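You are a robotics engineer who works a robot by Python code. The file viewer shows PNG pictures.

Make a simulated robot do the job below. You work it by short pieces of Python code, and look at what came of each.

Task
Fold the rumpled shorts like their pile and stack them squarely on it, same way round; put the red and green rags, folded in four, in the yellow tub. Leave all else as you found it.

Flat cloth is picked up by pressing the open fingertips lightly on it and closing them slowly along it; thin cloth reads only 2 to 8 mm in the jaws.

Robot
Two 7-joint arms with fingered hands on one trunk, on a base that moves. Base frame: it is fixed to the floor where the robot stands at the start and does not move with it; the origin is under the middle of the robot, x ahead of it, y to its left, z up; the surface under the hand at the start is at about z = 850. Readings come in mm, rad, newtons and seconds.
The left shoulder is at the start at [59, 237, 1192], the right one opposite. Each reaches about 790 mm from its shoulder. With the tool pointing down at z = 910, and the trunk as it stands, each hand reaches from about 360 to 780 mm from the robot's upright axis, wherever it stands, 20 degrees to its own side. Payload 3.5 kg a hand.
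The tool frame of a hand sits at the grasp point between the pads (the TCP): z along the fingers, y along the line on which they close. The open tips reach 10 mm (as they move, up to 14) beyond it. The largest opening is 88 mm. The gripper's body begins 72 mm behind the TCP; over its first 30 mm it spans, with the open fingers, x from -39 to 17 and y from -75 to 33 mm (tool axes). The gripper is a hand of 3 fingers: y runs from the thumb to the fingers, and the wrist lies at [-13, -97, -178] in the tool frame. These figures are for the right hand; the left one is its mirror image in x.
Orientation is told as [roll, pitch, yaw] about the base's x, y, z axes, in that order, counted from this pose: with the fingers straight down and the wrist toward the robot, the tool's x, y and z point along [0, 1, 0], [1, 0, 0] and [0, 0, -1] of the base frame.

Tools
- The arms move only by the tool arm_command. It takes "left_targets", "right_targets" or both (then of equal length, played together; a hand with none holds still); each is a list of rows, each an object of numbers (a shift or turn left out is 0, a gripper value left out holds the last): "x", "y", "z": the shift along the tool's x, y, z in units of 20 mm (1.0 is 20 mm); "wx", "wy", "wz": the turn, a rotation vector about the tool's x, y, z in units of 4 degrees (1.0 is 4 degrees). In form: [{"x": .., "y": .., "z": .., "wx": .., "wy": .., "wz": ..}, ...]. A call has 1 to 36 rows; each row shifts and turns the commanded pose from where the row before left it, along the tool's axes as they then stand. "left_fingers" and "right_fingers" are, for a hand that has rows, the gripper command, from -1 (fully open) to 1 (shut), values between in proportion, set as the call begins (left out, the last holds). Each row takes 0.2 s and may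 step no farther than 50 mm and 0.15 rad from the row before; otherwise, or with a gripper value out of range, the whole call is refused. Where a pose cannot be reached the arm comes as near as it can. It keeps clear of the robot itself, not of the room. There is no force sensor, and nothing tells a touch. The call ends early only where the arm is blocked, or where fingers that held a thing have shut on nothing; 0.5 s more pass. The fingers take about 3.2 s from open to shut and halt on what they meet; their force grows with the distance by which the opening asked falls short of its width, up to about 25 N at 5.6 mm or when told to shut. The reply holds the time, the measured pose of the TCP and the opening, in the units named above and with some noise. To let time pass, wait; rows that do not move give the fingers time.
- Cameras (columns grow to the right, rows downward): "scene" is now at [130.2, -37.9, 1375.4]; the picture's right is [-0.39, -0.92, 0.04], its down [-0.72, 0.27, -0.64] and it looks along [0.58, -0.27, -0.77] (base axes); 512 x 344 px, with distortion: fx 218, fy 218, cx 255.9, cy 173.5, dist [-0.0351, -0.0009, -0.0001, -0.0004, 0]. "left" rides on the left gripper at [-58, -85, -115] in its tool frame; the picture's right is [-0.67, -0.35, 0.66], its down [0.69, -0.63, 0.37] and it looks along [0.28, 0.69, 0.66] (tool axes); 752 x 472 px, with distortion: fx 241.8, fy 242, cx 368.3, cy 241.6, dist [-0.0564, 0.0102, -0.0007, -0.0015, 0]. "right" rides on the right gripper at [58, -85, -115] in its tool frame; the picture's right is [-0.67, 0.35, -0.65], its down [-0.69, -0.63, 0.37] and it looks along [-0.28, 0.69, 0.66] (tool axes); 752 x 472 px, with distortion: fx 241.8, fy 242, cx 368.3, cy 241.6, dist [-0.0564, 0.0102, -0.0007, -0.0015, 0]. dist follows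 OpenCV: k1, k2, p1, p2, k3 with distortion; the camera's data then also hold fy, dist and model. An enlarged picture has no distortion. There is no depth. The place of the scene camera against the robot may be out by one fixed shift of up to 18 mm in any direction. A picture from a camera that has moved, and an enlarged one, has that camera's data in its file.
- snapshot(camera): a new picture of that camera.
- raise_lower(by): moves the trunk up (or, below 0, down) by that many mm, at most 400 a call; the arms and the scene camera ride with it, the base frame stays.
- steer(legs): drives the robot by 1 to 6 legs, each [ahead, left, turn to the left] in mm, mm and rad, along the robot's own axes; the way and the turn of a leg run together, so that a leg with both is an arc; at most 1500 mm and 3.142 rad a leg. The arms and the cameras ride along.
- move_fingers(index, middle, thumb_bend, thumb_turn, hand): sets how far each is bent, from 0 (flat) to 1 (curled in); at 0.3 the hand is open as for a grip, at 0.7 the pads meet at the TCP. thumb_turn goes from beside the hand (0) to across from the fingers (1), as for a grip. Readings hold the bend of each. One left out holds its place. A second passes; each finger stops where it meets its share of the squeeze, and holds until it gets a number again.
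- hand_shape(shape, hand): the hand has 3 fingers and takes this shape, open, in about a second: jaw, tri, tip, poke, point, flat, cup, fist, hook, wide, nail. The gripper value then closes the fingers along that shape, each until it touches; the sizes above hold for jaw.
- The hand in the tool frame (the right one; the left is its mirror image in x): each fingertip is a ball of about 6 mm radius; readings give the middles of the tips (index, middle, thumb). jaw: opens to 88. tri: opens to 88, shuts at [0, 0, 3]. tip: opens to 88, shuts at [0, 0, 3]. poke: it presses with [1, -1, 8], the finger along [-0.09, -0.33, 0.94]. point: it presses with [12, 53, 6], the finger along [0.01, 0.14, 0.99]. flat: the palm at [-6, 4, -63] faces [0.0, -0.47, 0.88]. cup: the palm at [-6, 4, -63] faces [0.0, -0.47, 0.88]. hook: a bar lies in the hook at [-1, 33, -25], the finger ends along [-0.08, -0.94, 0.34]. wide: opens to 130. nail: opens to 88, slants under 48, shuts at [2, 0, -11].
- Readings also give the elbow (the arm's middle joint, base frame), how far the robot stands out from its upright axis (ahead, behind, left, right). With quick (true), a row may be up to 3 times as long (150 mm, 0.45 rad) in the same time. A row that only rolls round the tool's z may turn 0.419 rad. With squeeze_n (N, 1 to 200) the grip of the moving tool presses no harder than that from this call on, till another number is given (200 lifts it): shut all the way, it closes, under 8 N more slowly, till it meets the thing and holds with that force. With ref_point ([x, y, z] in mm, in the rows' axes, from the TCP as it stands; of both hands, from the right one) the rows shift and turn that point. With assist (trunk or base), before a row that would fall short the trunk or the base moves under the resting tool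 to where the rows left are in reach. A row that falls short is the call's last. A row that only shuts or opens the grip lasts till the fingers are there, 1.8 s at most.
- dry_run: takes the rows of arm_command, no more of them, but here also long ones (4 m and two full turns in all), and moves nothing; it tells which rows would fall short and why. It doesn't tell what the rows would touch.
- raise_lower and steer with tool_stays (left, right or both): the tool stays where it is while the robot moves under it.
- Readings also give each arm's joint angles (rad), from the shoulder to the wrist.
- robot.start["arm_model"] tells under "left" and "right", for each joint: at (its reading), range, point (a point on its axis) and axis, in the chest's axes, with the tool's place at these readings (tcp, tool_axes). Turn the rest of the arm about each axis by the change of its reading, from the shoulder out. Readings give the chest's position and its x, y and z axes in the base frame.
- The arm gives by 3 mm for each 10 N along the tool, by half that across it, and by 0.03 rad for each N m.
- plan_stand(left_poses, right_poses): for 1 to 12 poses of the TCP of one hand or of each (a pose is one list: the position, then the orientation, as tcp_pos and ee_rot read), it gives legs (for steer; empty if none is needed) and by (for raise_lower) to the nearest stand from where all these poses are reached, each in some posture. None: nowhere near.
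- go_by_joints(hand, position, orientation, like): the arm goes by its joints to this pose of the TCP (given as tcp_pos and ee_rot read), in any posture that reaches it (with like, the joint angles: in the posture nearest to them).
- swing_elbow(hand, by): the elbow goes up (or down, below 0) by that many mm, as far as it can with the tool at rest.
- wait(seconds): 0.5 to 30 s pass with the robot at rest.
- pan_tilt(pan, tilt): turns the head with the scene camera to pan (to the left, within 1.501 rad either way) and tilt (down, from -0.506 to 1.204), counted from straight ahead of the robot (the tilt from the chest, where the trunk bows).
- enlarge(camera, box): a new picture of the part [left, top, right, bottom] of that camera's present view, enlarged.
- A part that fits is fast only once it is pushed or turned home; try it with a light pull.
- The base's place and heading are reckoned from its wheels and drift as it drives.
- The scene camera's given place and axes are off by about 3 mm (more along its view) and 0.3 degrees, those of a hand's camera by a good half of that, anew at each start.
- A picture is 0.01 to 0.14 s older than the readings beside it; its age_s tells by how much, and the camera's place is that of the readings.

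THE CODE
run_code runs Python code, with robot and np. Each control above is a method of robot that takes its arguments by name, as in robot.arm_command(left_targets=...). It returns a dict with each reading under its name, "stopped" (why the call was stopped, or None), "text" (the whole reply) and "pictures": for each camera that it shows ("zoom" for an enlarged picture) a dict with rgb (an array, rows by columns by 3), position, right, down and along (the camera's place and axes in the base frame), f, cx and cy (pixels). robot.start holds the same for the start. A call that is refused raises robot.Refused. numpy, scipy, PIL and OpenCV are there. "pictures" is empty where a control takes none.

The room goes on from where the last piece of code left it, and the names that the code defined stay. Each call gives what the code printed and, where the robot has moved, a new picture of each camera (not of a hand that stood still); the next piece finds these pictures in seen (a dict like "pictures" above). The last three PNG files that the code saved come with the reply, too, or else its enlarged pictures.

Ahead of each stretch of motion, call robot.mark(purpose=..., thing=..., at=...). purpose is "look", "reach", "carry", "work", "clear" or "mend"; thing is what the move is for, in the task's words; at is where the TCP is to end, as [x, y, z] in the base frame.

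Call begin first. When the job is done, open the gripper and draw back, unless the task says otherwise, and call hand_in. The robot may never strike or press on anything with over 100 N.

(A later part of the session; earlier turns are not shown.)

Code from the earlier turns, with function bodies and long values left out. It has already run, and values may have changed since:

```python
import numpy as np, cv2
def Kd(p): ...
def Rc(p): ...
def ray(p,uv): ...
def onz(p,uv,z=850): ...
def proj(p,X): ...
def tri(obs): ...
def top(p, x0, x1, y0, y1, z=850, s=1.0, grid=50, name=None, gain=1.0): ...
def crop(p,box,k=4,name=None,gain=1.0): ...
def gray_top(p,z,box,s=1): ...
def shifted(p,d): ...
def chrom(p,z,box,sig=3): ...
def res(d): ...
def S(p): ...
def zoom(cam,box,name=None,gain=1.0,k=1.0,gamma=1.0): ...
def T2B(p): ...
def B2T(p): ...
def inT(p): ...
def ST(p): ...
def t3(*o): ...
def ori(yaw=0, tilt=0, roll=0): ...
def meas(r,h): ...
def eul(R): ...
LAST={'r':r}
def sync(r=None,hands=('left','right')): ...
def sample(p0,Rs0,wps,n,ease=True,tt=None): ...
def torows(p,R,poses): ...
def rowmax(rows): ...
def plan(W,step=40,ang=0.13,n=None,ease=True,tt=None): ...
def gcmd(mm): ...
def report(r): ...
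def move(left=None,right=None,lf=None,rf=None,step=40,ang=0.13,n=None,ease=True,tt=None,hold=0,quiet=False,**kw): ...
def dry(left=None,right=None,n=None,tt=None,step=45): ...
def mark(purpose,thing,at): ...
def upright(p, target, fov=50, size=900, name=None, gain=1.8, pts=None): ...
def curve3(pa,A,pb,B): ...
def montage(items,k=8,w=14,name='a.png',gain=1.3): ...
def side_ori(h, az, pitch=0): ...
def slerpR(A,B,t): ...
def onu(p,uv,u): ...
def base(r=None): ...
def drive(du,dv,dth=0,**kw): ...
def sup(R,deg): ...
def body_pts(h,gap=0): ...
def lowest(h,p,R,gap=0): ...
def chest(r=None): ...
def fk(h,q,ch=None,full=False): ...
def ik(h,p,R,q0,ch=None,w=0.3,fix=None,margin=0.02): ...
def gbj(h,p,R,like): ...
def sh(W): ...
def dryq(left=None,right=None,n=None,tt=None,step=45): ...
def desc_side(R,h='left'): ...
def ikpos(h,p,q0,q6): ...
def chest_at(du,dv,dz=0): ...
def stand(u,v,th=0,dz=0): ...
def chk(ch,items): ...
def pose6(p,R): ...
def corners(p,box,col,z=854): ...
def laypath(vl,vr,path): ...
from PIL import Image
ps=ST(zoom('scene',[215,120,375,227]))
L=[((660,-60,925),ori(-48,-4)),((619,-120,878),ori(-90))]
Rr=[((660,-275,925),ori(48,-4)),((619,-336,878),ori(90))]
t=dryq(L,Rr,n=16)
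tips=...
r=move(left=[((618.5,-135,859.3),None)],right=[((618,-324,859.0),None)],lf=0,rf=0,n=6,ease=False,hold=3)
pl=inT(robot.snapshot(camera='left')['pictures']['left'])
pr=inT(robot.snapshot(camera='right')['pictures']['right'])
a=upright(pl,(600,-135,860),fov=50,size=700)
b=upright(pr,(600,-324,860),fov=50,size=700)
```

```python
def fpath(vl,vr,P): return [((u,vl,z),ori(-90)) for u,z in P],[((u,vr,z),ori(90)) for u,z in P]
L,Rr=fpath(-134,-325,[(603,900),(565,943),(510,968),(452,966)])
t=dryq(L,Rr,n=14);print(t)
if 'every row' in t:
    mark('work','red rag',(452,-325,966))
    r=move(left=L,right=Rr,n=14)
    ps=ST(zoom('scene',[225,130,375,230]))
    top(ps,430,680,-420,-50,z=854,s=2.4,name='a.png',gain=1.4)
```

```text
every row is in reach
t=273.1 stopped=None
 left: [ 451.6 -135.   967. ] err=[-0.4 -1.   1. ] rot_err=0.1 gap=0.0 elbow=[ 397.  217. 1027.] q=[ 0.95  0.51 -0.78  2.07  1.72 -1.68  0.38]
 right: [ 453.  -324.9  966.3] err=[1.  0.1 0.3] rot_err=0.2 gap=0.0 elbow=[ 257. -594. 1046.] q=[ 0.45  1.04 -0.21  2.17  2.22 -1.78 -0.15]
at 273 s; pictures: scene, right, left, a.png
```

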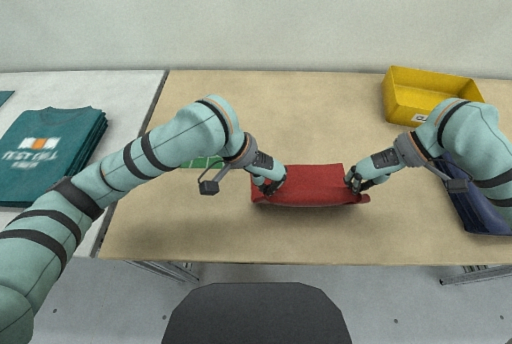

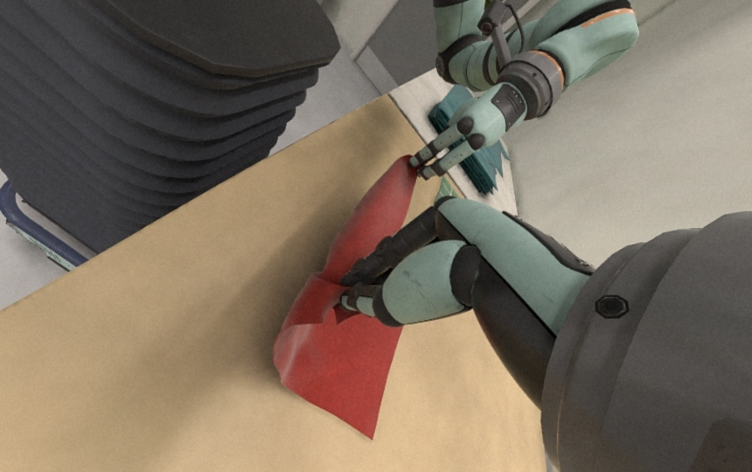

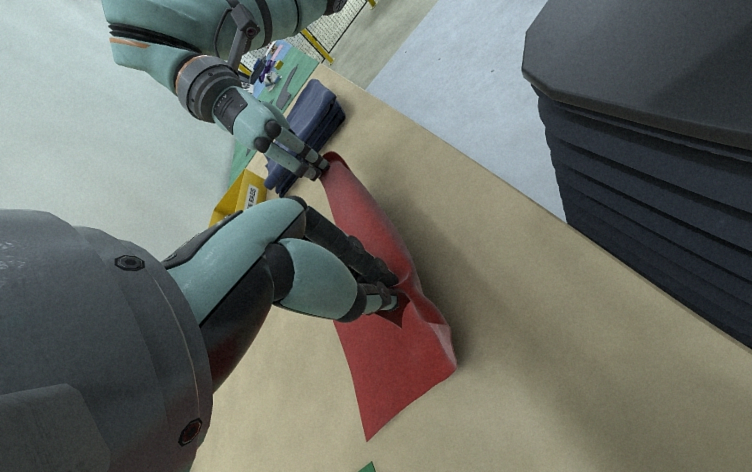

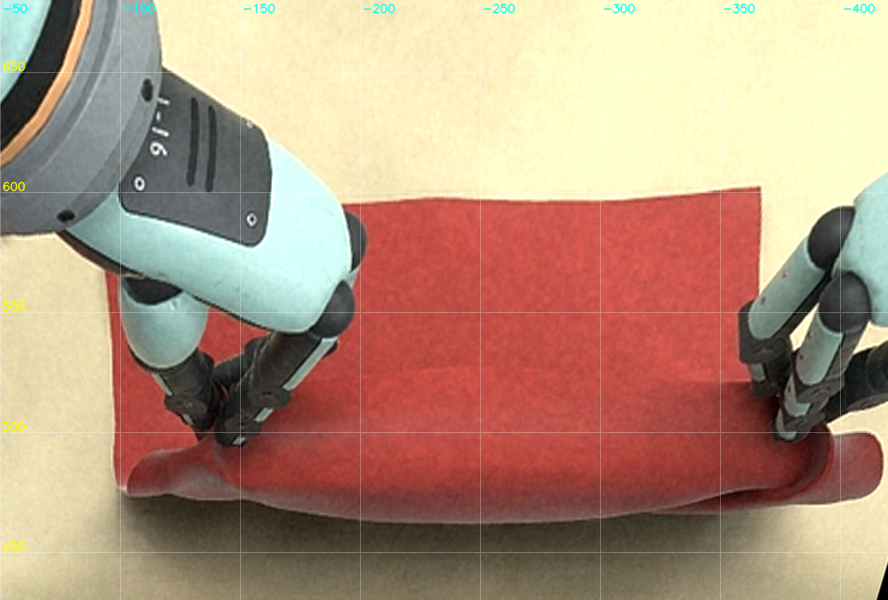

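```python
L,Rr=fpath(-134,-325,[(497,960),(546,928),(575,890),(584,863)])
t=dryq(L,Rr,n=15);print(t)
if 'every row' in t:
    mark('work','red rag',(584,-325,863))
    r=move(left=L,right=Rr,n=15,hold=1)
    ps=ST(zoom('scene',[225,130,375,230]))
    top(ps,430,680,-420,-50,z=854,s=2.4,name='a.png',gain=1.4)
    pl=inT(robot.snapshot(camera='left')['pictures']['left']);pr=inT(robot.snapshot(camera='right')['pictures']['right'])
    a=top(pl,440,660,-230,-50,z=854,s=3,gain=1.6);b=top(pr,440,660,-410,-230,z=854,s=3,gain=1.4)
    Image.fromarray(np.hstack([a,b])).save('b.png')
```

```text
every row is in reach
t=278.4 stopped=None
 left: [ 583.3 -134.8  863.8] err=[-0.7 -0.8  0.8] rot_err=0.2 gap=0.0 elbow=[ 394.  166. 1005.] q=[ 0.93  0.32 -0.7   1.38  1.64 -1.52 -0.28]
 right: [ 584.3 -324.9  863.3] err=[0.3 0.1 0.3] rot_err=0.3 gap=0.0 elbow=[ 325. -510. 1001.] q=[ 0.65  0.7  -0.34  1.48  1.99 -1.84 -0.54]
at 278 s; pictures: scene, right, left, a.png, b.png
```

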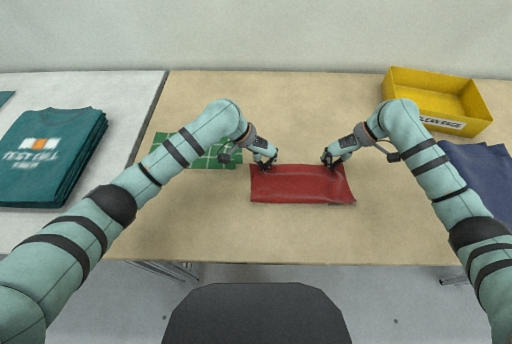

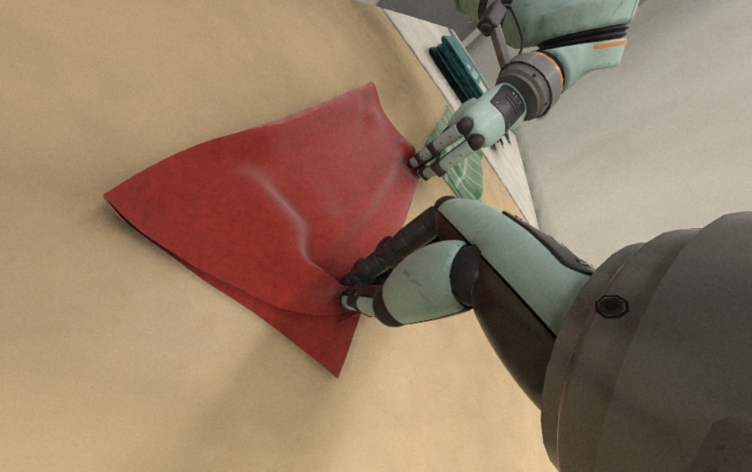

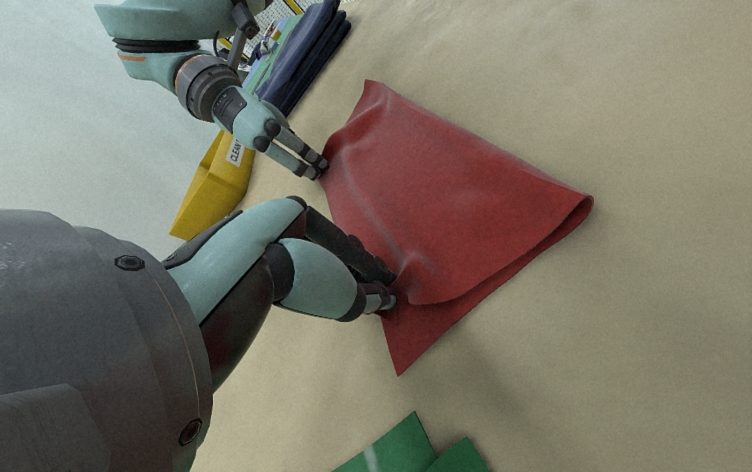

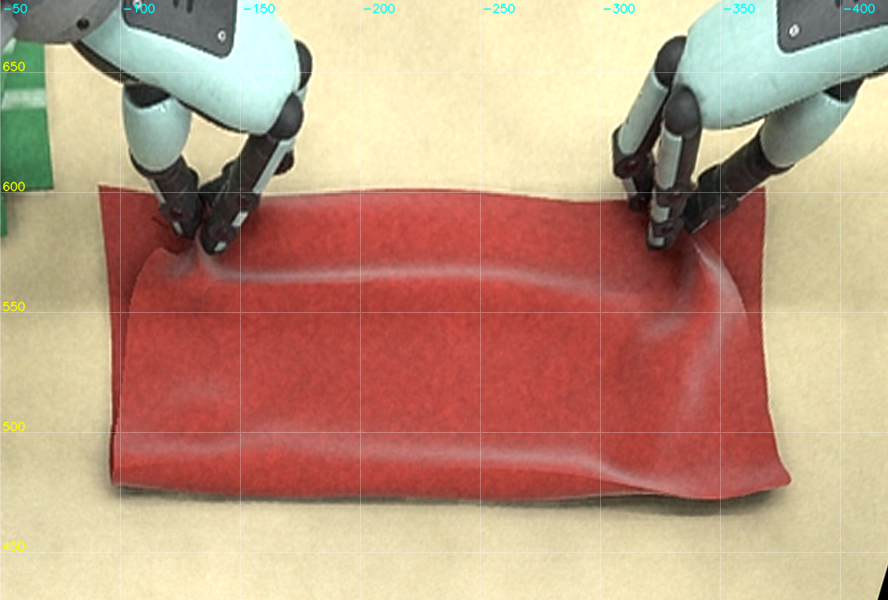

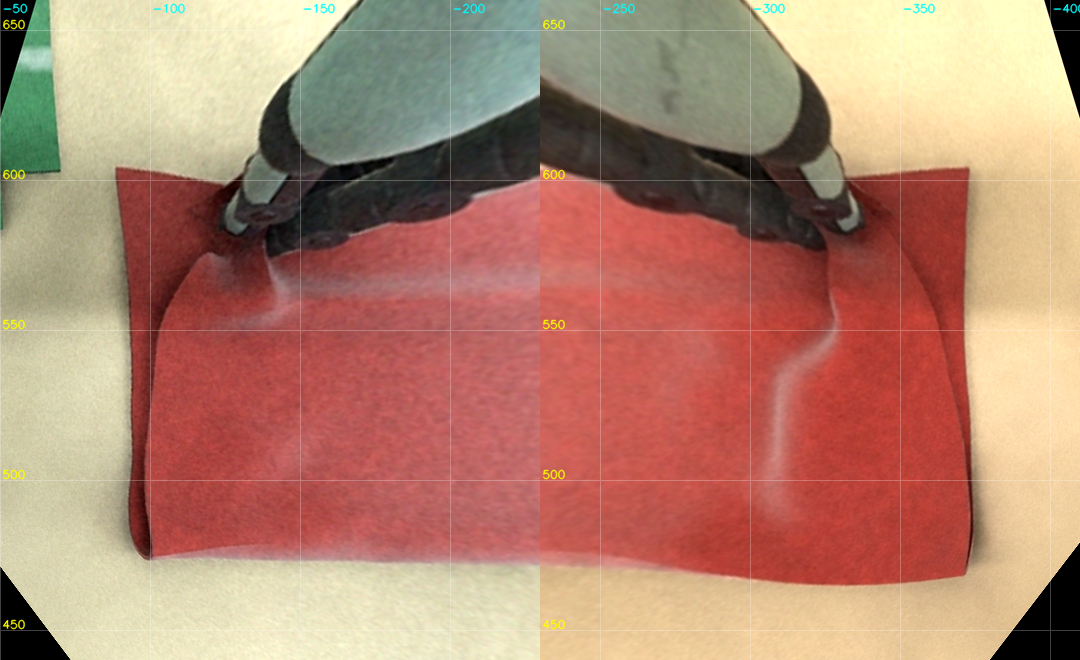

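```python
mark('clear','red rag',(587,-340,905))
L,Rr=fpath(-134,-325,[(587,862)])
r=move(left=L,right=Rr,n=1,quiet=True)
L,Rr=fpath(-119,-340,[(587,862)])
r=move(left=L,right=Rr,lf=33,rf=33,n=6,ease=False,hold=1,quiet=True)
L,Rr=fpath(-119,-340,[(587,905)])
r=move(left=L,right=Rr,n=4)
ps=ST(zoom('scene',[225,130,375,230]))
top(ps,430,680,-420,-50,z=854,s=2.4,name='a.png',gain=1.4)
pl=inT(robot.snapshot(camera='left')['pictures']['left']);pr=inT(robot.snapshot(camera='right')['pictures']['right'])
a=top(pl,440,660,-230,-50,z=854,s=3,gain=1.6);b=top(pr,440,660,-410,-230,z=854,s=3,gain=1.4)
Image.fromarray(np.hstack([a,b])).save('b.png')
```

```text
t=282.7 stopped=None
 left: [ 587.2 -118.8  904.5] err=[ 0.2  0.2 -0.5] rot_err=0.1 gap=31.2 elbow=[ 403.  181. 1020.] q=[ 0.97  0.38 -0.66  1.46  1.73 -1.62 -0.19]
 right: [ 587.5 -339.8  905.1] err=[0.5 0.2 0.1] rot_err=0.3 gap=34.5 elbow=[ 332. -529. 1025.] q=[ 0.7   0.78 -0.34  1.52  2.11 -1.88 -0.47]
at 283 s; pictures: scene, right, left, a.png, b.png
```

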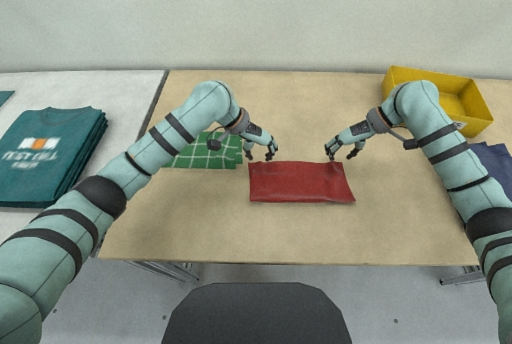

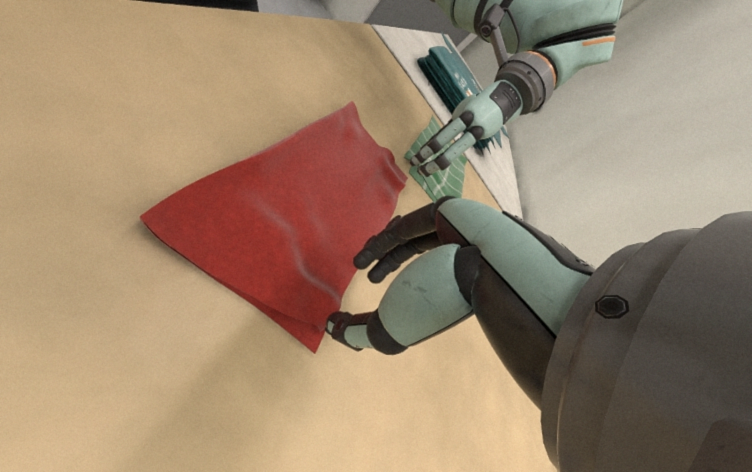

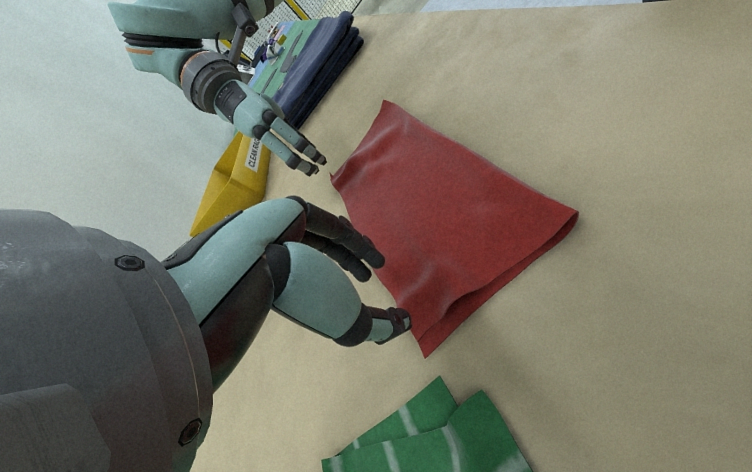

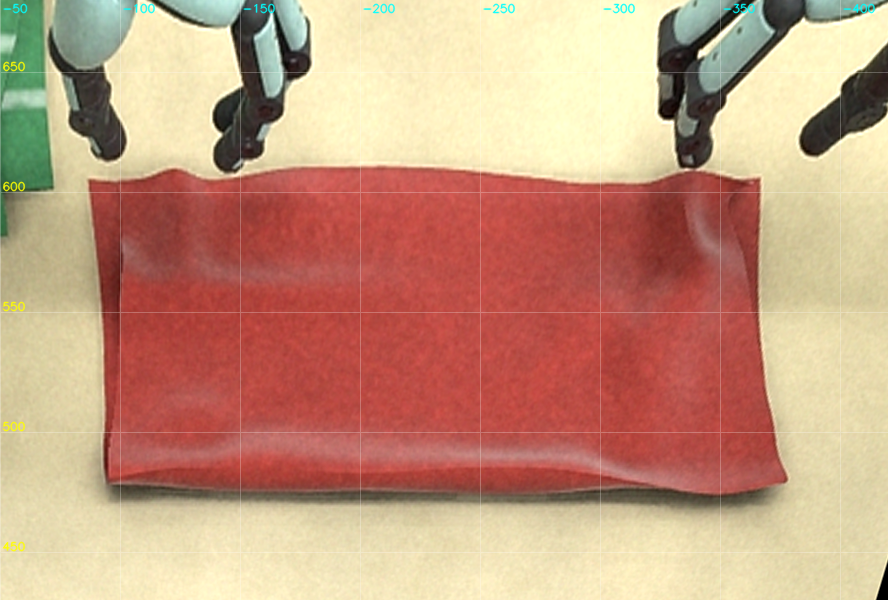

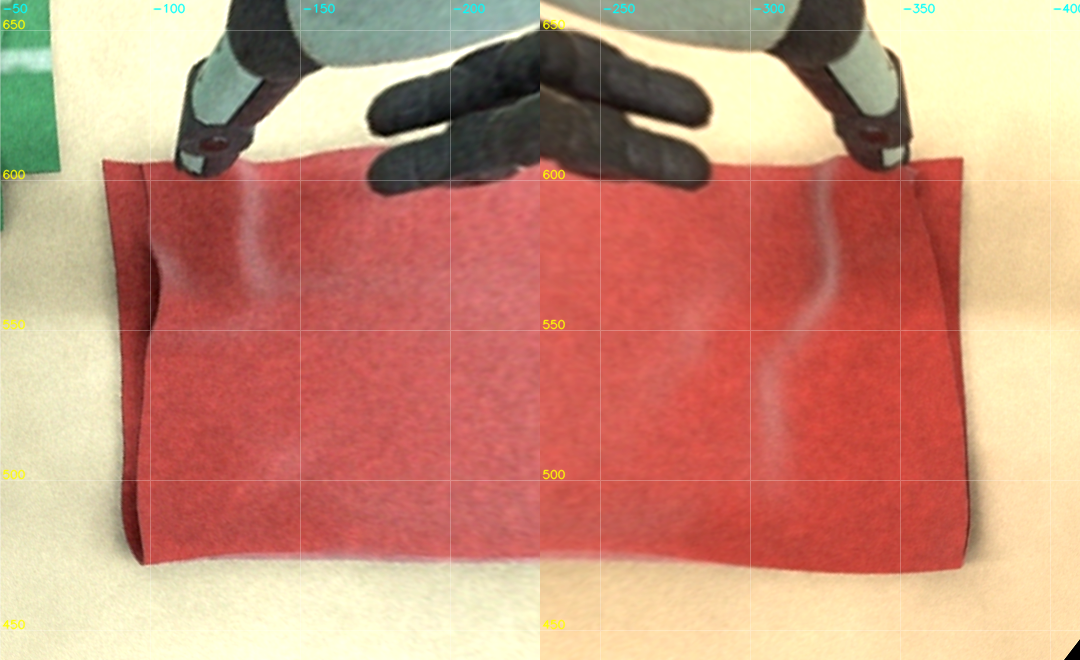

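```python
L=[((625,-20,908),ori(-90)),((654,72,886),ori(-90))]
Rr=[((562,-280,903),ori(90)),((540,-228,884),ori(90))]
t=dryq(L,Rr,n=10);print(t)
if 'every row' in t:
    mark('reach','red rag',(540,-228,861))
    r=move(left=L,right=Rr,lf=42,rf=42,n=10)
    print(r['left_fingertips'],r['right_fingertips'])
    print(tips('left').round(1),tips('right').round(1))
    pl=inT(robot.snapshot(camera='left')['pictures']['left']);pr=inT(robot.snapshot(camera='right')['pictures']['right'])
    top(pl,550,760,-100,250,z=856,s=2.4,gain=1.6,name='a.png');top(pr,440,650,-400,-50,z=856,s=2.4,gain=1.4,name='b.png')
```

```text
every row is in reach
t=285.8 stopped=None
 left: [654.   72.2 885.9] err=[ 0.   0.2 -0.1] rot_err=0.1 gap=40.0 elbow=[ 391.  255. 1042.] q=[ 0.93  0.63 -0.49  1.16  2.02 -1.76 -0.63]
 right: [ 540.6 -227.   884.2] err=[0.6 1.  0.2] rot_err=0.3 gap=41.8 elbow=[ 330. -492.  988.] q=[ 0.66  0.63 -0.47  1.77  1.86 -1.75 -0.24]
[[-5.3, 27.7, 4.1], [9.3, 26.8, 2.5], [-0.2, -27.0, 2.9]] [[4.7, 27.0, 2.5], [-9.7, 25.9, 2.6], [-1.2, -27.8, 2.3]]
[[648.7  44.5 881.9]
 [663.3  45.4 883.5]
 [653.8  99.2 882.9]] [[ 535.9 -200.   881.7]
 [ 550.3 -201.1  881.5]
 [ 541.7 -254.8  882. ]]
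at 286 s; pictures: scene, right, left, a.png, b.png
```

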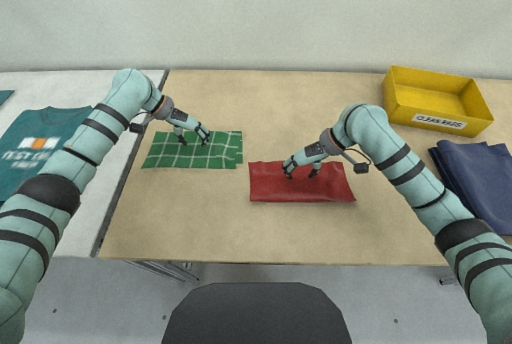

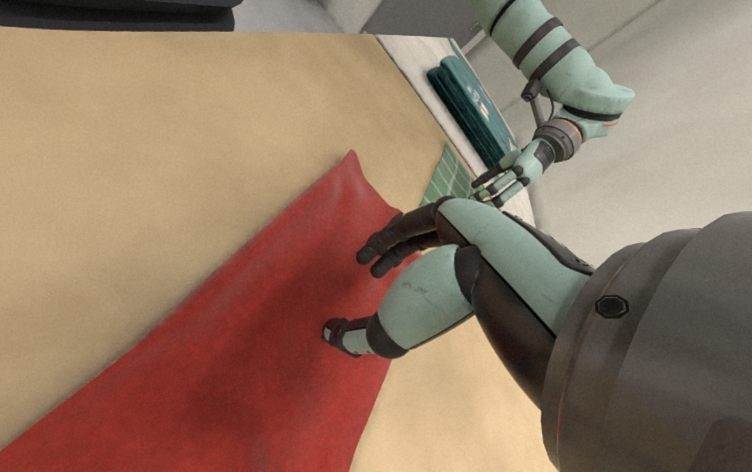

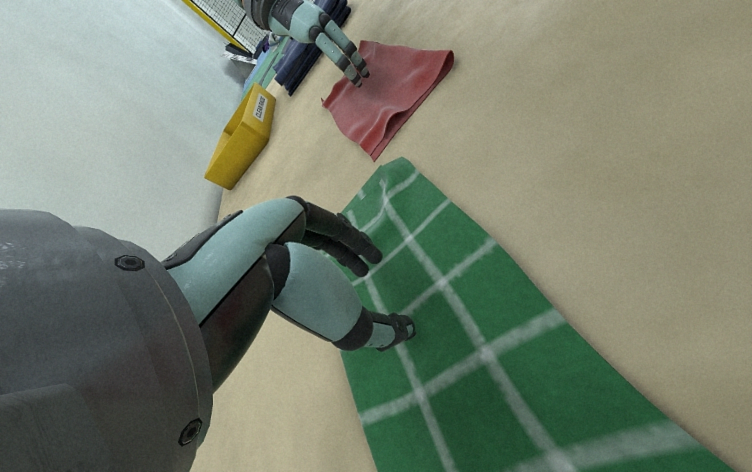

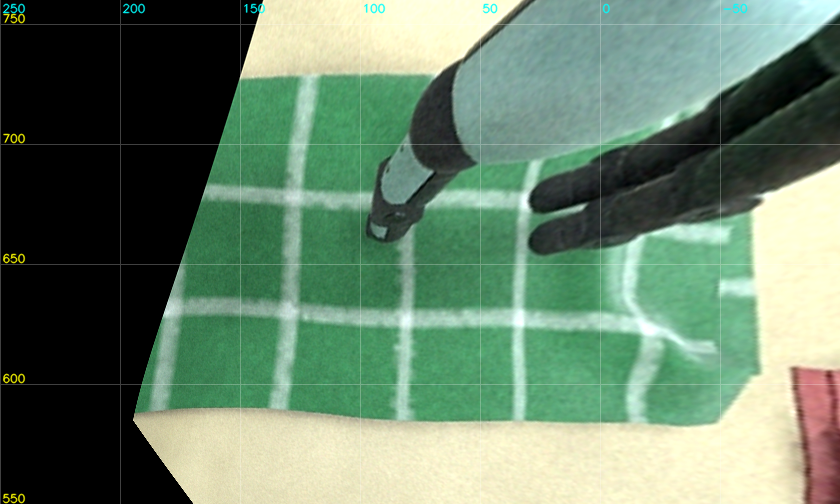

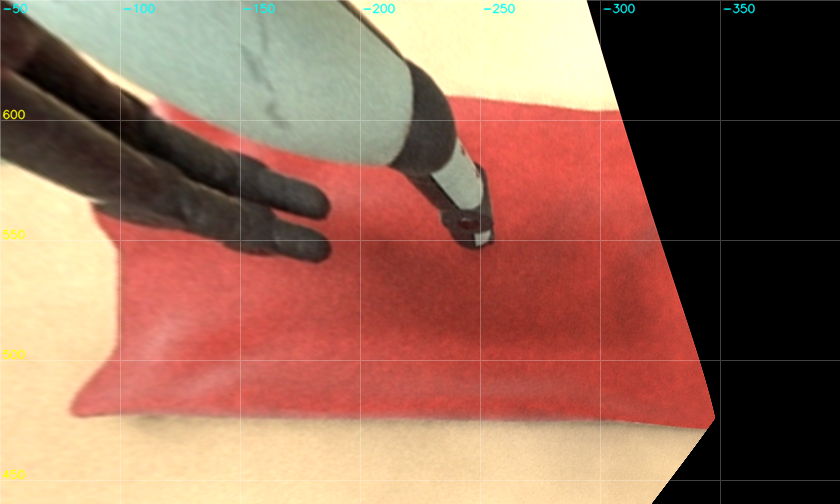

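```python
ps=ST(zoom('scene',[125,105,265,199]))
top(ps,550,760,-100,250,z=856,s=2.4,gain=1.4,name='g.png')
r=move(right=[((540,-229,860.3),None)],n=5,hold=1)
mark('work','red rag',(540,-229,860))
r=move(right=[((540,-229,860.3),None)],rf=0,n=1,hold=6)
print(r['right_fingertips'])
ps=ST(zoom('scene',[225,130,375,230]))
top(ps,430,680,-420,-50,z=854,s=2.4,name='a.png',gain=1.4)
pr=inT(robot.snapshot(camera='right')['pictures']['right'])
b=upright(pr,(530,-229,860),fov=75,name='b.png',gain=1.5)
```

```text
t=287.8 stopped=None
 left: [653.9  72.4 886. ] err=[-0.1  0.4  0. ] rot_err=0.1 gap=40.0 elbow=[ 390.  255. 1043.] q=[ 0.93  0.62 -0.49  1.16  2.02 -1.76 -0.63]
 right: [ 540.7 -228.3  861. ] err=[0.7 0.7 0.7] rot_err=0.2 gap=42.2 elbow=[ 320. -484.  975.] q=[ 0.62  0.59 -0.46  1.72  1.81 -1.74 -0.31]
t=291.4 stopped=None
 left: [653.9  72.2 886.1] err=[-0.1  0.2  0.1] rot_err=0.1 gap=40.0 elbow=[ 391.  255. 1043.] q=[ 0.93  0.62 -0.49  1.16  2.02 -1.76 -0.63]
 right: [ 540.8 -229.2  861.4] err=[ 0.8 -0.2  1.1] rot_err=0.2 gap=0.0 elbow=[ 320. -484.  976.] q=[ 0.62  0.59 -0.46  1.72  1.81 -1.75 -0.31]
[[5.0, 1.9, 2.6], [-8.1, 2.7, 2.7], [0.4, -10.1, 2.6]]
at 292 s; pictures: scene, right, g.png, a.png, b.png
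```

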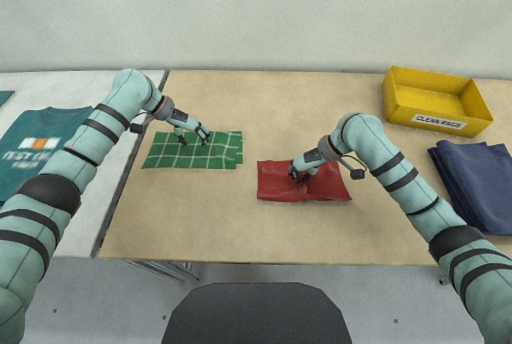

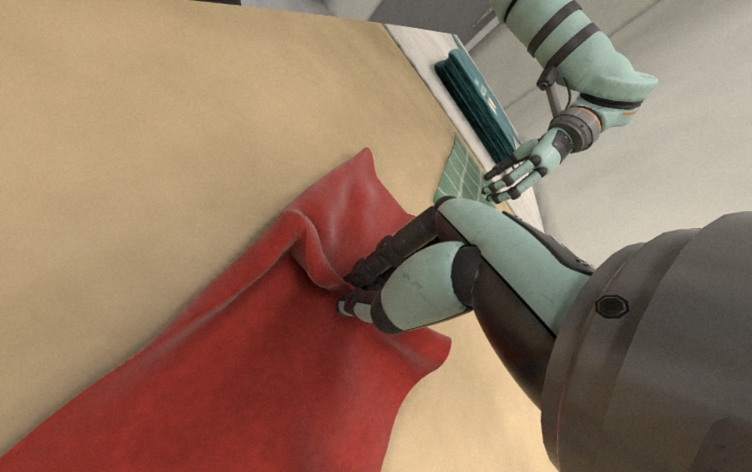

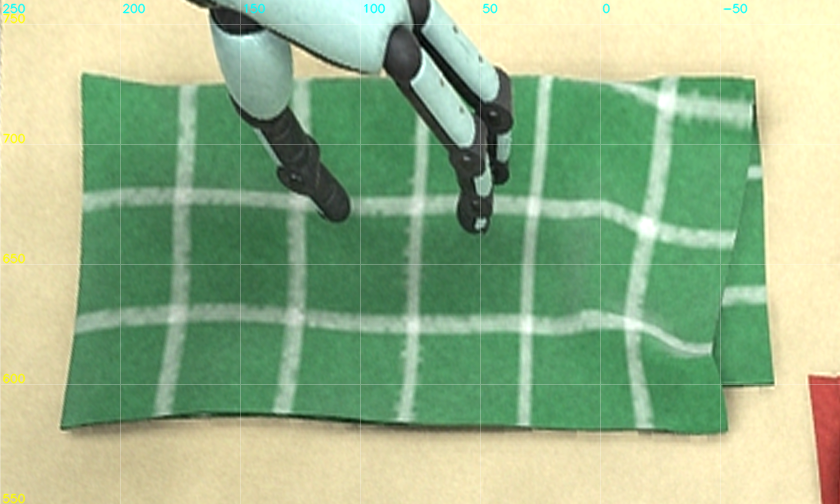

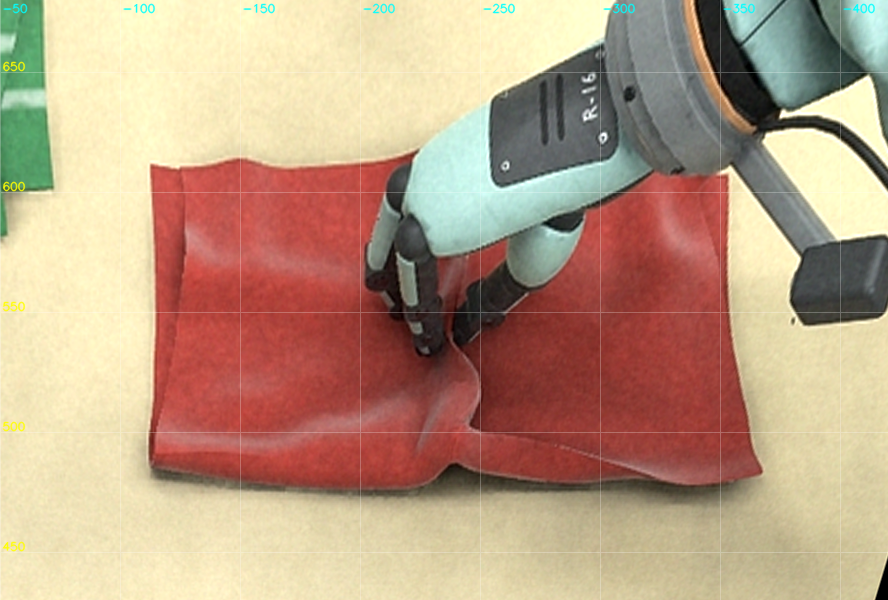

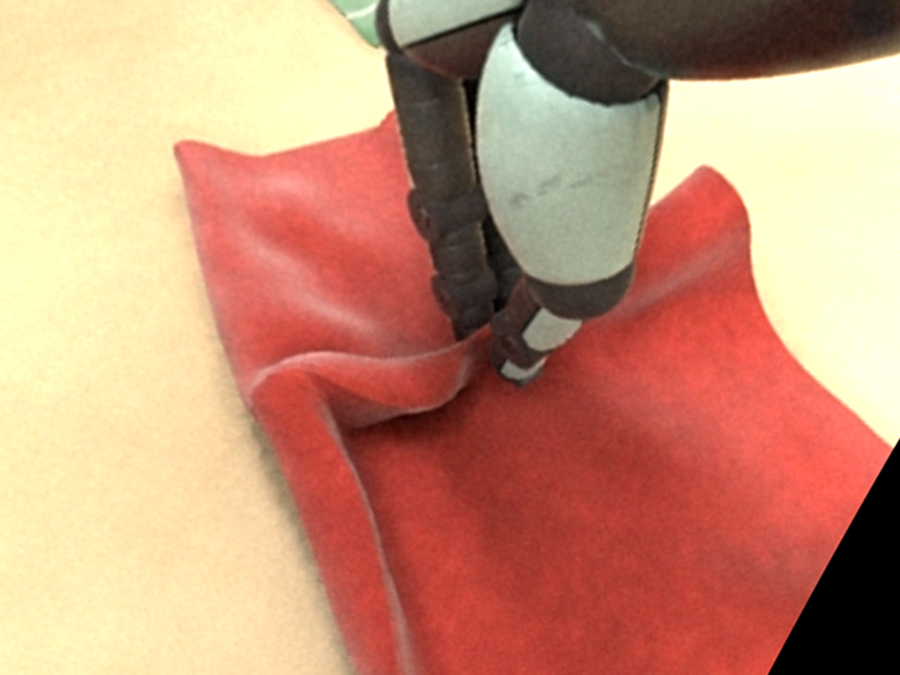

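```python
Rr=[((540,-231,900),ori(90)),((545,-231,1015),ori(90))]
t=dryq(None,Rr,n=13);print(t)
if 'every row' in t:
    mark('work','red rag',(545,-231,1015))
    r=move(right=Rr,n=13,hold=1)
    print(r['right_fingertips'])
    ps=ST(zoom('scene',[255,120,385,220]))
    c=upright(ps,(545,-231,940),fov=30,name='c.png',gain=1.5)
    pl=inT(robot.snapshot(camera='left')['pictures']['left'])
    print(proj(pl,np.array([[545,-231,1015],[545,-231,870.]])))
    pl=inT(zoom('left',[250,0,480,145]))
    a=upright(pl,(545,-231,940),fov=45,name='a.png',gain=1.7)
    pr=inT(robot.snapshot(camera='right')['pictures']['right'])
    b=upright(pr,(545,-231,950),fov=75,name='b.png',gain=1.5)
```

```text
every row is in reach
t=295.0 stopped=None
 left: [654.1  72.  886. ] err=[ 0.1 -0.   0. ] rot_err=0.1 gap=40.0 elbow=[ 390.  255. 1042.] q=[ 0.93  0.63 -0.49  1.16  2.02 -1.76 -0.63]
 right: [ 545.7 -230.7 1014.7] err=[ 0.7  0.3 -0.3] rot_err=0.3 gap=0.0 elbow=[ 376. -514. 1068.] q=[ 0.93  0.79 -0.46  1.85  2.17 -1.86  0.02]
[[5.0, 1.9, 2.6], [-8.1, 2.7, 2.7], [0.4, -10.1, 2.6]]
[[267.68226335 -19.9477487 ]
 [358.64516532  82.38542625]]
at 296 s; pictures: scene, right, c.png, a.png, b.png
```

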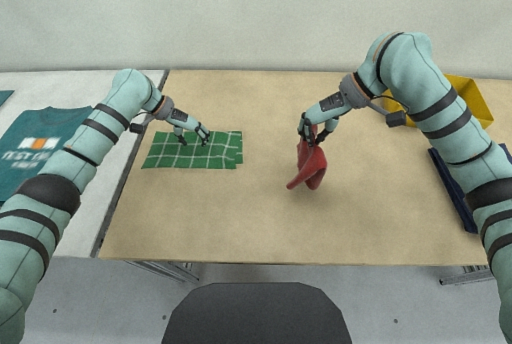

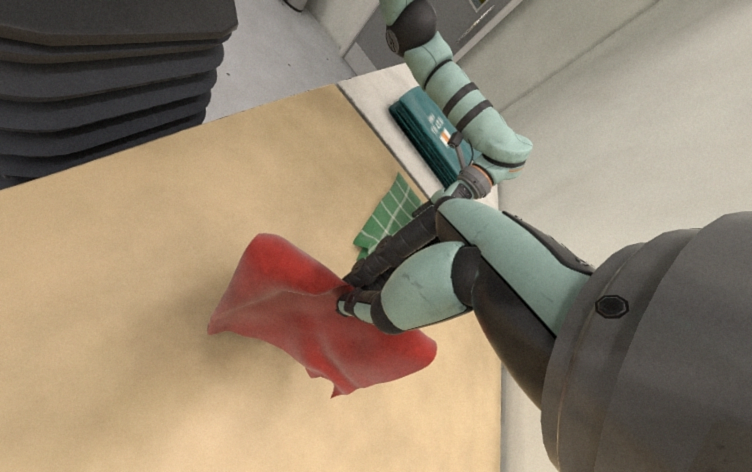

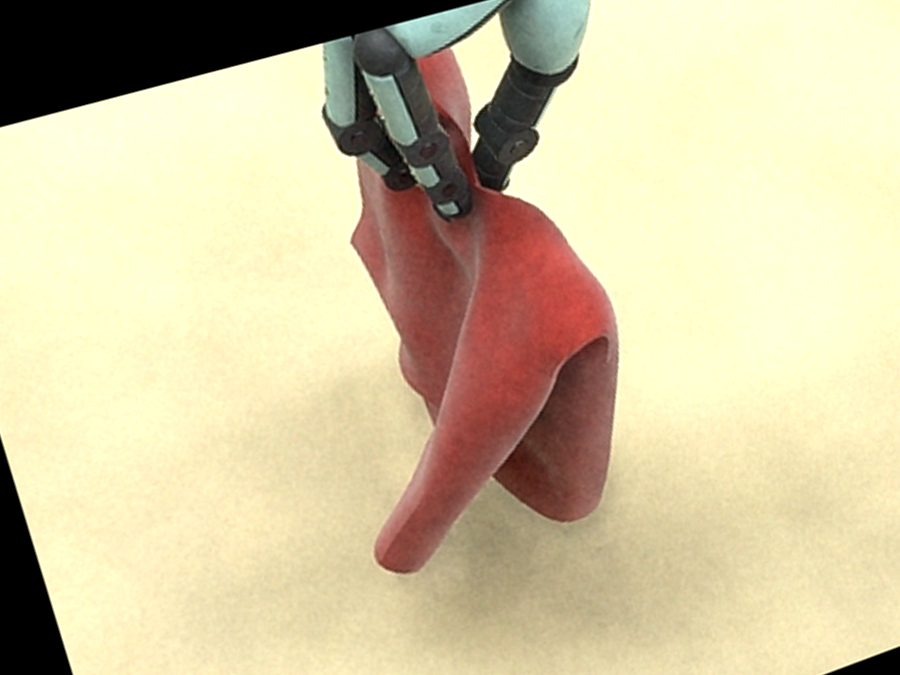

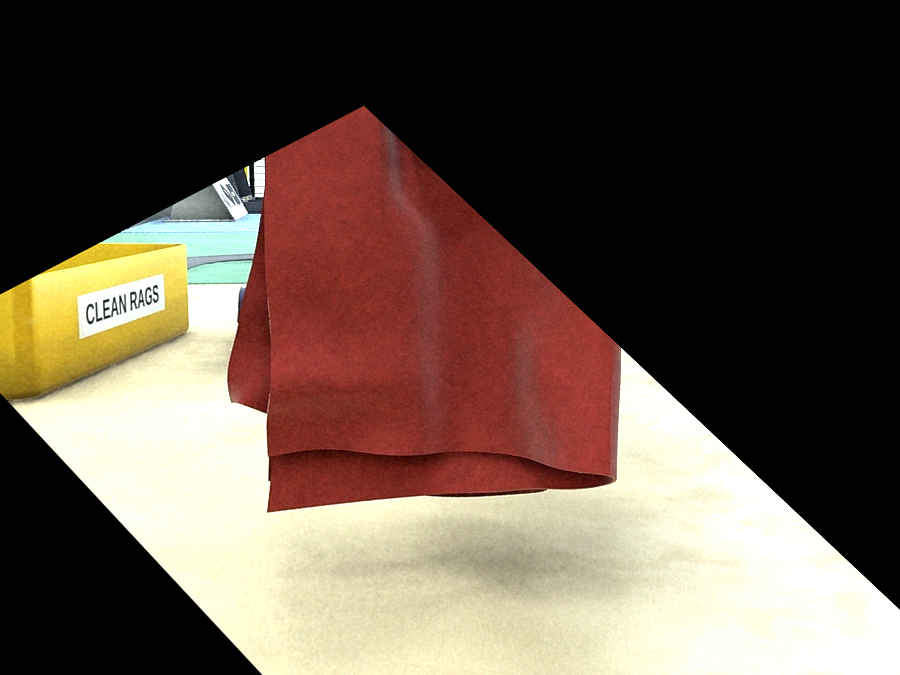

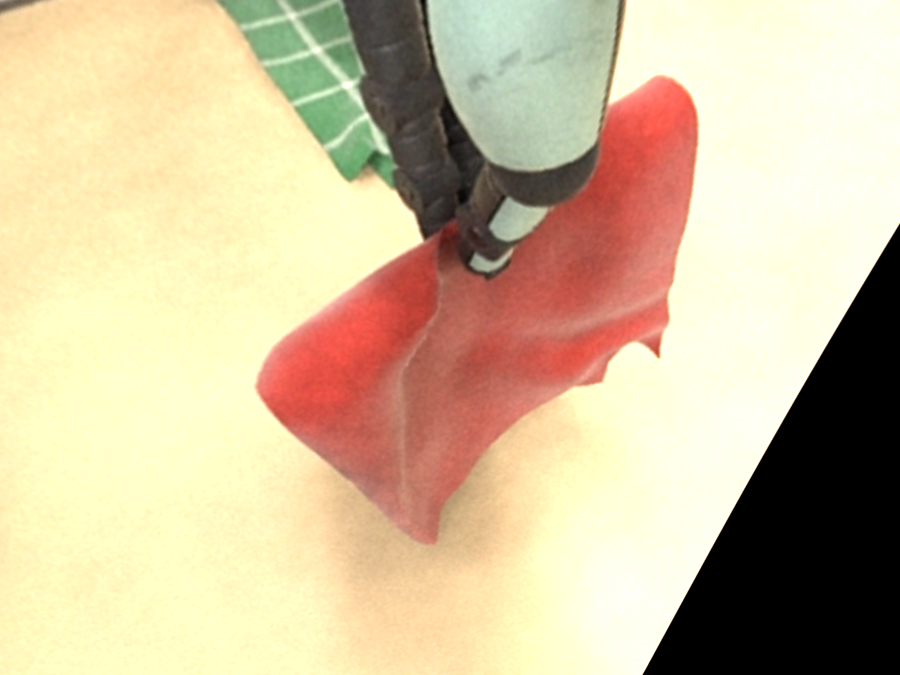

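```python
mark('reach','green rag',(655,77,860))
r=move(left=[((655,77,860.3),None)],n=5,hold=1)
mark('work','green rag',(655,77,860))
r=move(left=[((655,77,860.3),None)],lf=0,n=1,hold=1)
print(r['left_fingertips'])
ps=ST(zoom('scene',[125,105,265,199]))
top(ps,550,760,-100,250,z=856,s=2.4,gain=1.4,name='a.png')
pl=inT(robot.snapshot(camera='left')['pictures']['left'])
b=upright(pl,(645,77,860),fov=75,name='b.png',gain=1.7)
```

```text
t=297.2 stopped=None
 left: [654.5  76.7 862.1] err=[-0.5 -0.3  1.8] rot_err=0.2 gap=40.3 elbow=[ 387.  251. 1034.] q=[ 0.91  0.6  -0.48  1.1   1.98 -1.74 -0.7 ]
 right: [ 545.3 -231.1 1014.9] err=[ 0.3 -0.1 -0.1] rot_err=0.2 gap=0.0 elbow=[ 376. -514. 1068.] q=[ 0.93  0.79 -0.46  1.85  2.17 -1.86  0.02]
t=299.8 stopped=None
 left: [655.   76.8 862.1] err=[-0.  -0.2  1.8] rot_err=0.1 gap=0.0 elbow=[ 387.  250. 1034.] q=[ 0.91  0.6  -0.48  1.1   1.98 -1.74 -0.7 ]
 right: [ 545.5 -231.  1014.8] err=[ 0.5  0.  -0.2] rot_err=0.3 gap=0.0 elbow=[ 376. -513. 1068.] q=[ 0.93  0.79 -0.46  1.84  2.17 -1.86  0.02]
[[-5.8, -0.9, 2.5], [8.2, 1.9, 1.2], [2.0, -10.4, 3.0]]
at 300 s; pictures: scene, left, a.png, b.png
```

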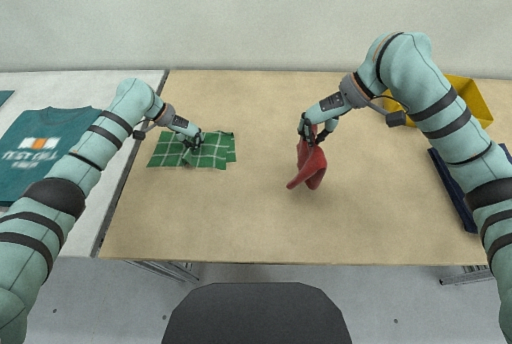

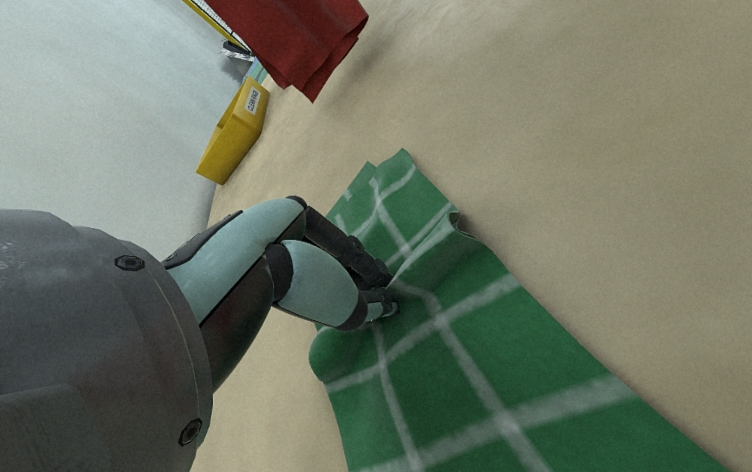

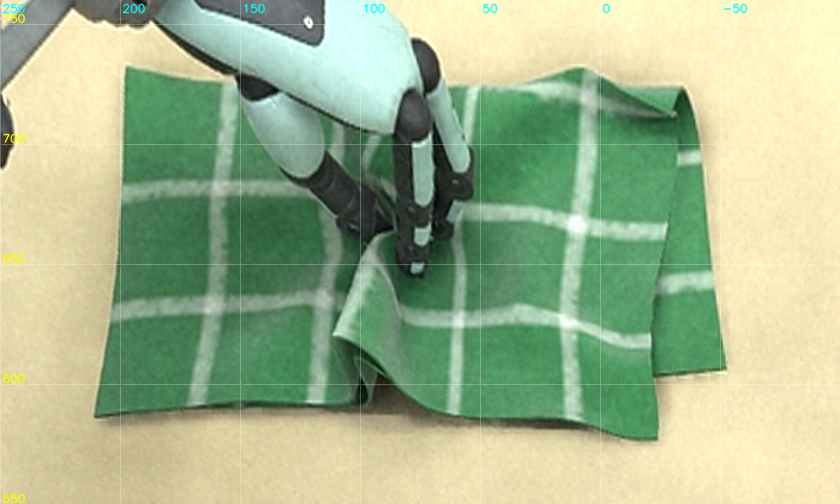

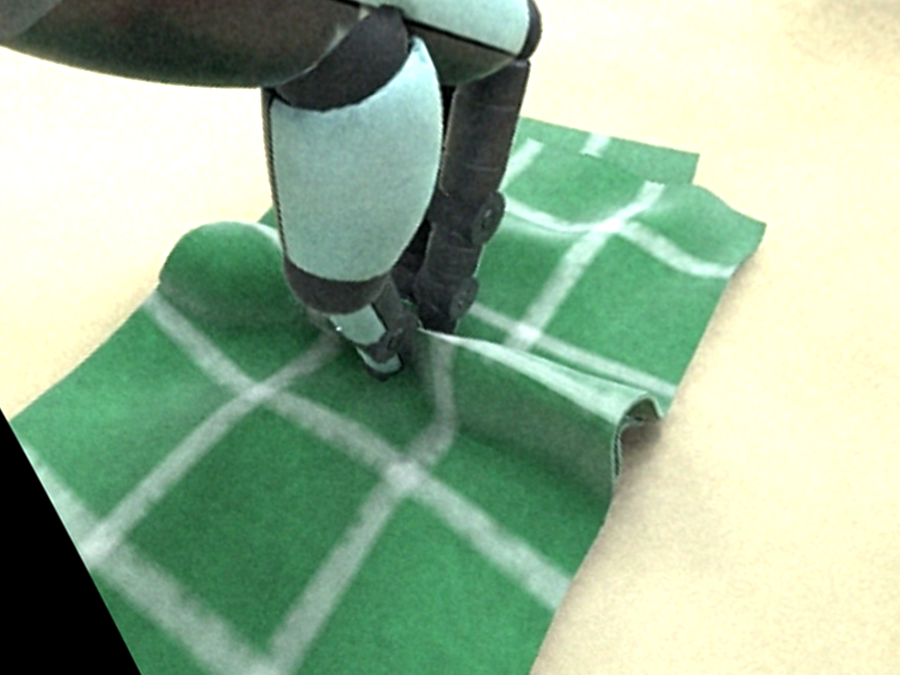

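```python
L=[((655,79,900),ori(-90)),((650,79,1010),ori(-88)),((630,70,1092),ori(-80,5))]
Rr=[((548,-231,1030),ori(89)),((570,-231,1065),ori(84,3)),((600,-231,1092),ori(76,6))]
t=dryq(L,Rr,n=17,tt=[4,12,17]);print(t)
if 'every row' in t:
    mark('work','green rag',(630,70,1092))
    r=move(left=L,right=Rr,n=17,tt=[4,12,17],hold=1)
    print(r['left_fingertips'],r['right_fingertips'])
    ps=ST(zoom('scene',[110,50,260,150]))
    c=upright(ps,(630,70,1020),fov=30,name='c.png',gain=1.5)
    pl=inT(robot.snapshot(camera='left')['pictures']['left'])
    a=upright(pl,(630,70,1030),fov=75,name='a.png',gain=1.7)
```

```text
every row is in reach
t=303.7 stopped=None
 left: [ 629.7   69.8 1091.9] err=[-0.3 -0.2 -0.1] rot_err=0.2 gap=0.0 elbow=[ 396.  306. 1131.] q=[ 1.12  0.9  -0.44  1.5   2.31 -1.84 -0.08]
 right: [ 600.9 -230.7 1091.4] err=[ 0.9  0.3 -0.6] rot_err=0.5 gap=0.0 elbow=[ 400. -505. 1108.] q=[ 1.08  0.8  -0.4   1.7   2.15 -1.8   0.15]
[[-5.8, -0.9, 2.5], [8.2, 1.9, 1.2], [3.5, -10.0, 2.5]] [[5.0, 1.9, 2.6], [-8.1, 2.7, 2.7], [0.4, -10.1, 2.6]]
at 304 s; pictures: scene, right, left, c.png, a.png
```

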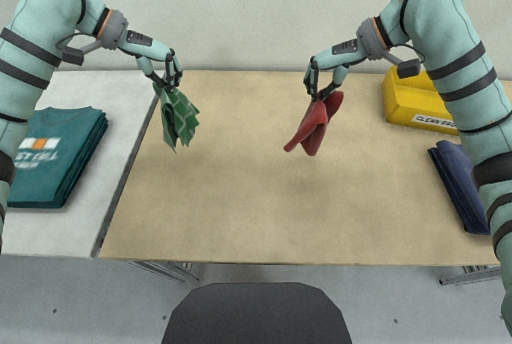

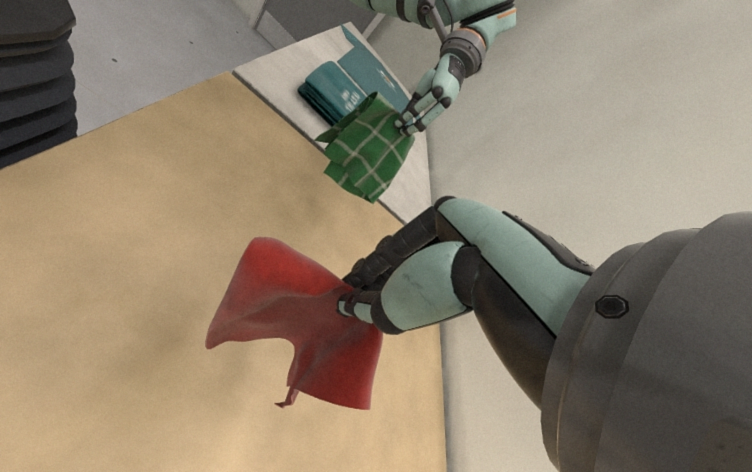

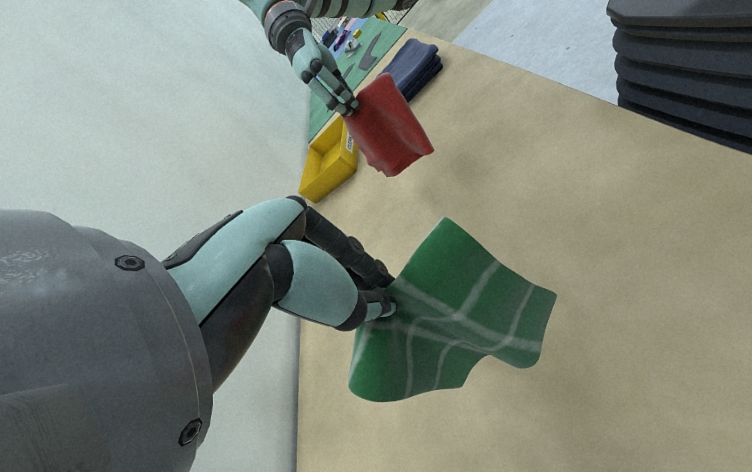

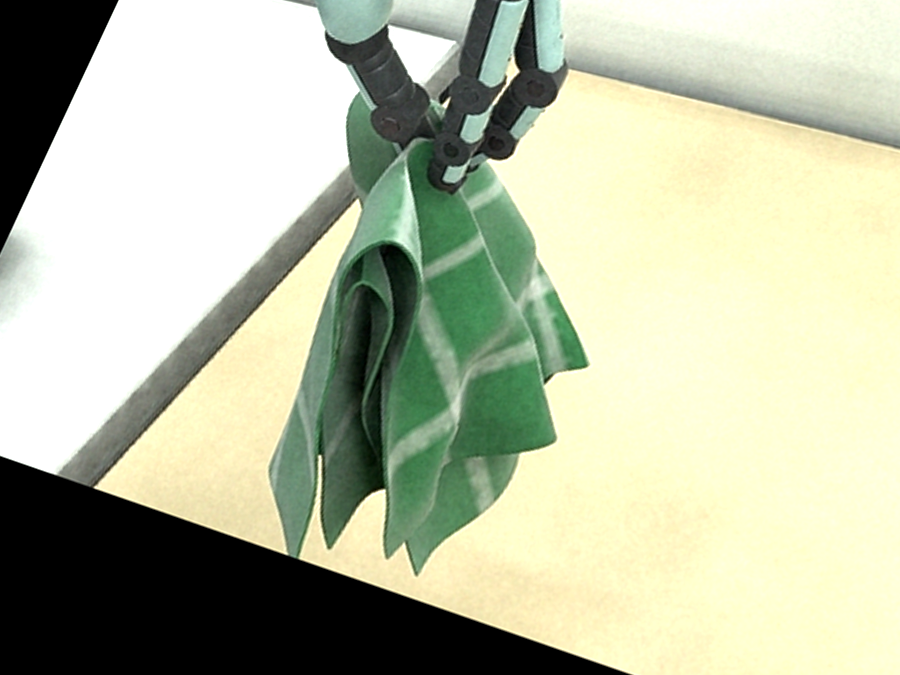

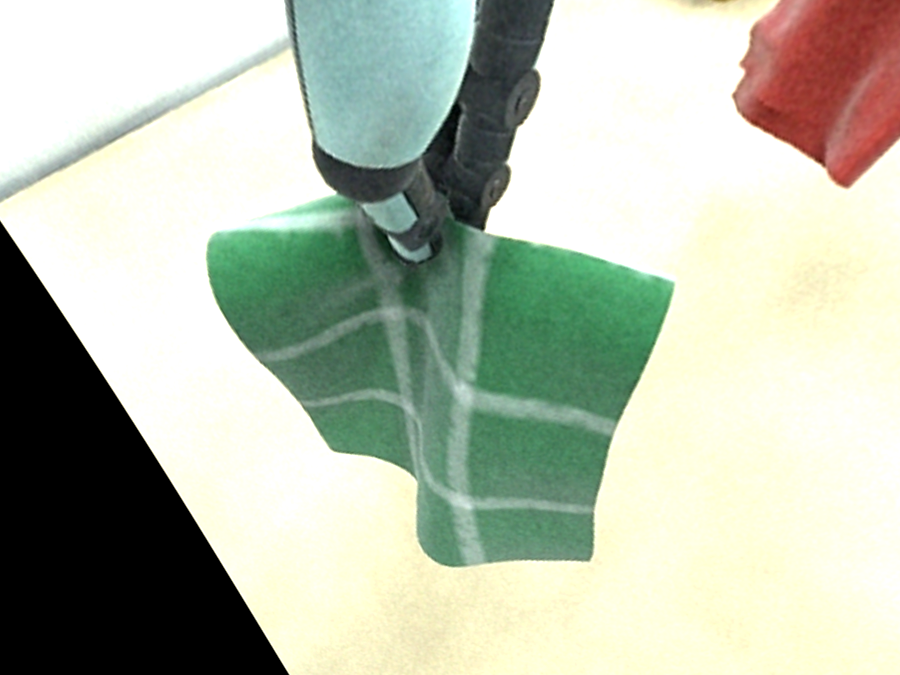

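```python
pr=inT(zoom('right',[280,60,460,220]))
a=upright(pr,(630,70,1025),fov=36,size=700)
pl=inT(zoom('left',[290,40,470,200]))
b=upright(pl,(600,-231,1025),fov=36,size=700)
Image.fromarray(np.clip(np.hstack([a['rgb']*1.6,b['rgb']*1.8]),0,255).astype(np.uint8)).save('a.png')
ps=ST(zoom('scene',[265,65,375,170]))
c=upright(ps,(600,-231,1025),fov=28,name='c.png',gain=1.5)
pt=ST(zoom('scene',[372,55,512,149],'t.png',gain=1.3,k=2))
ptl=inT(zoom('left',[280,100,400,220]))
```

```text
at 305 s; pictures: a.png, c.png, t.png
```

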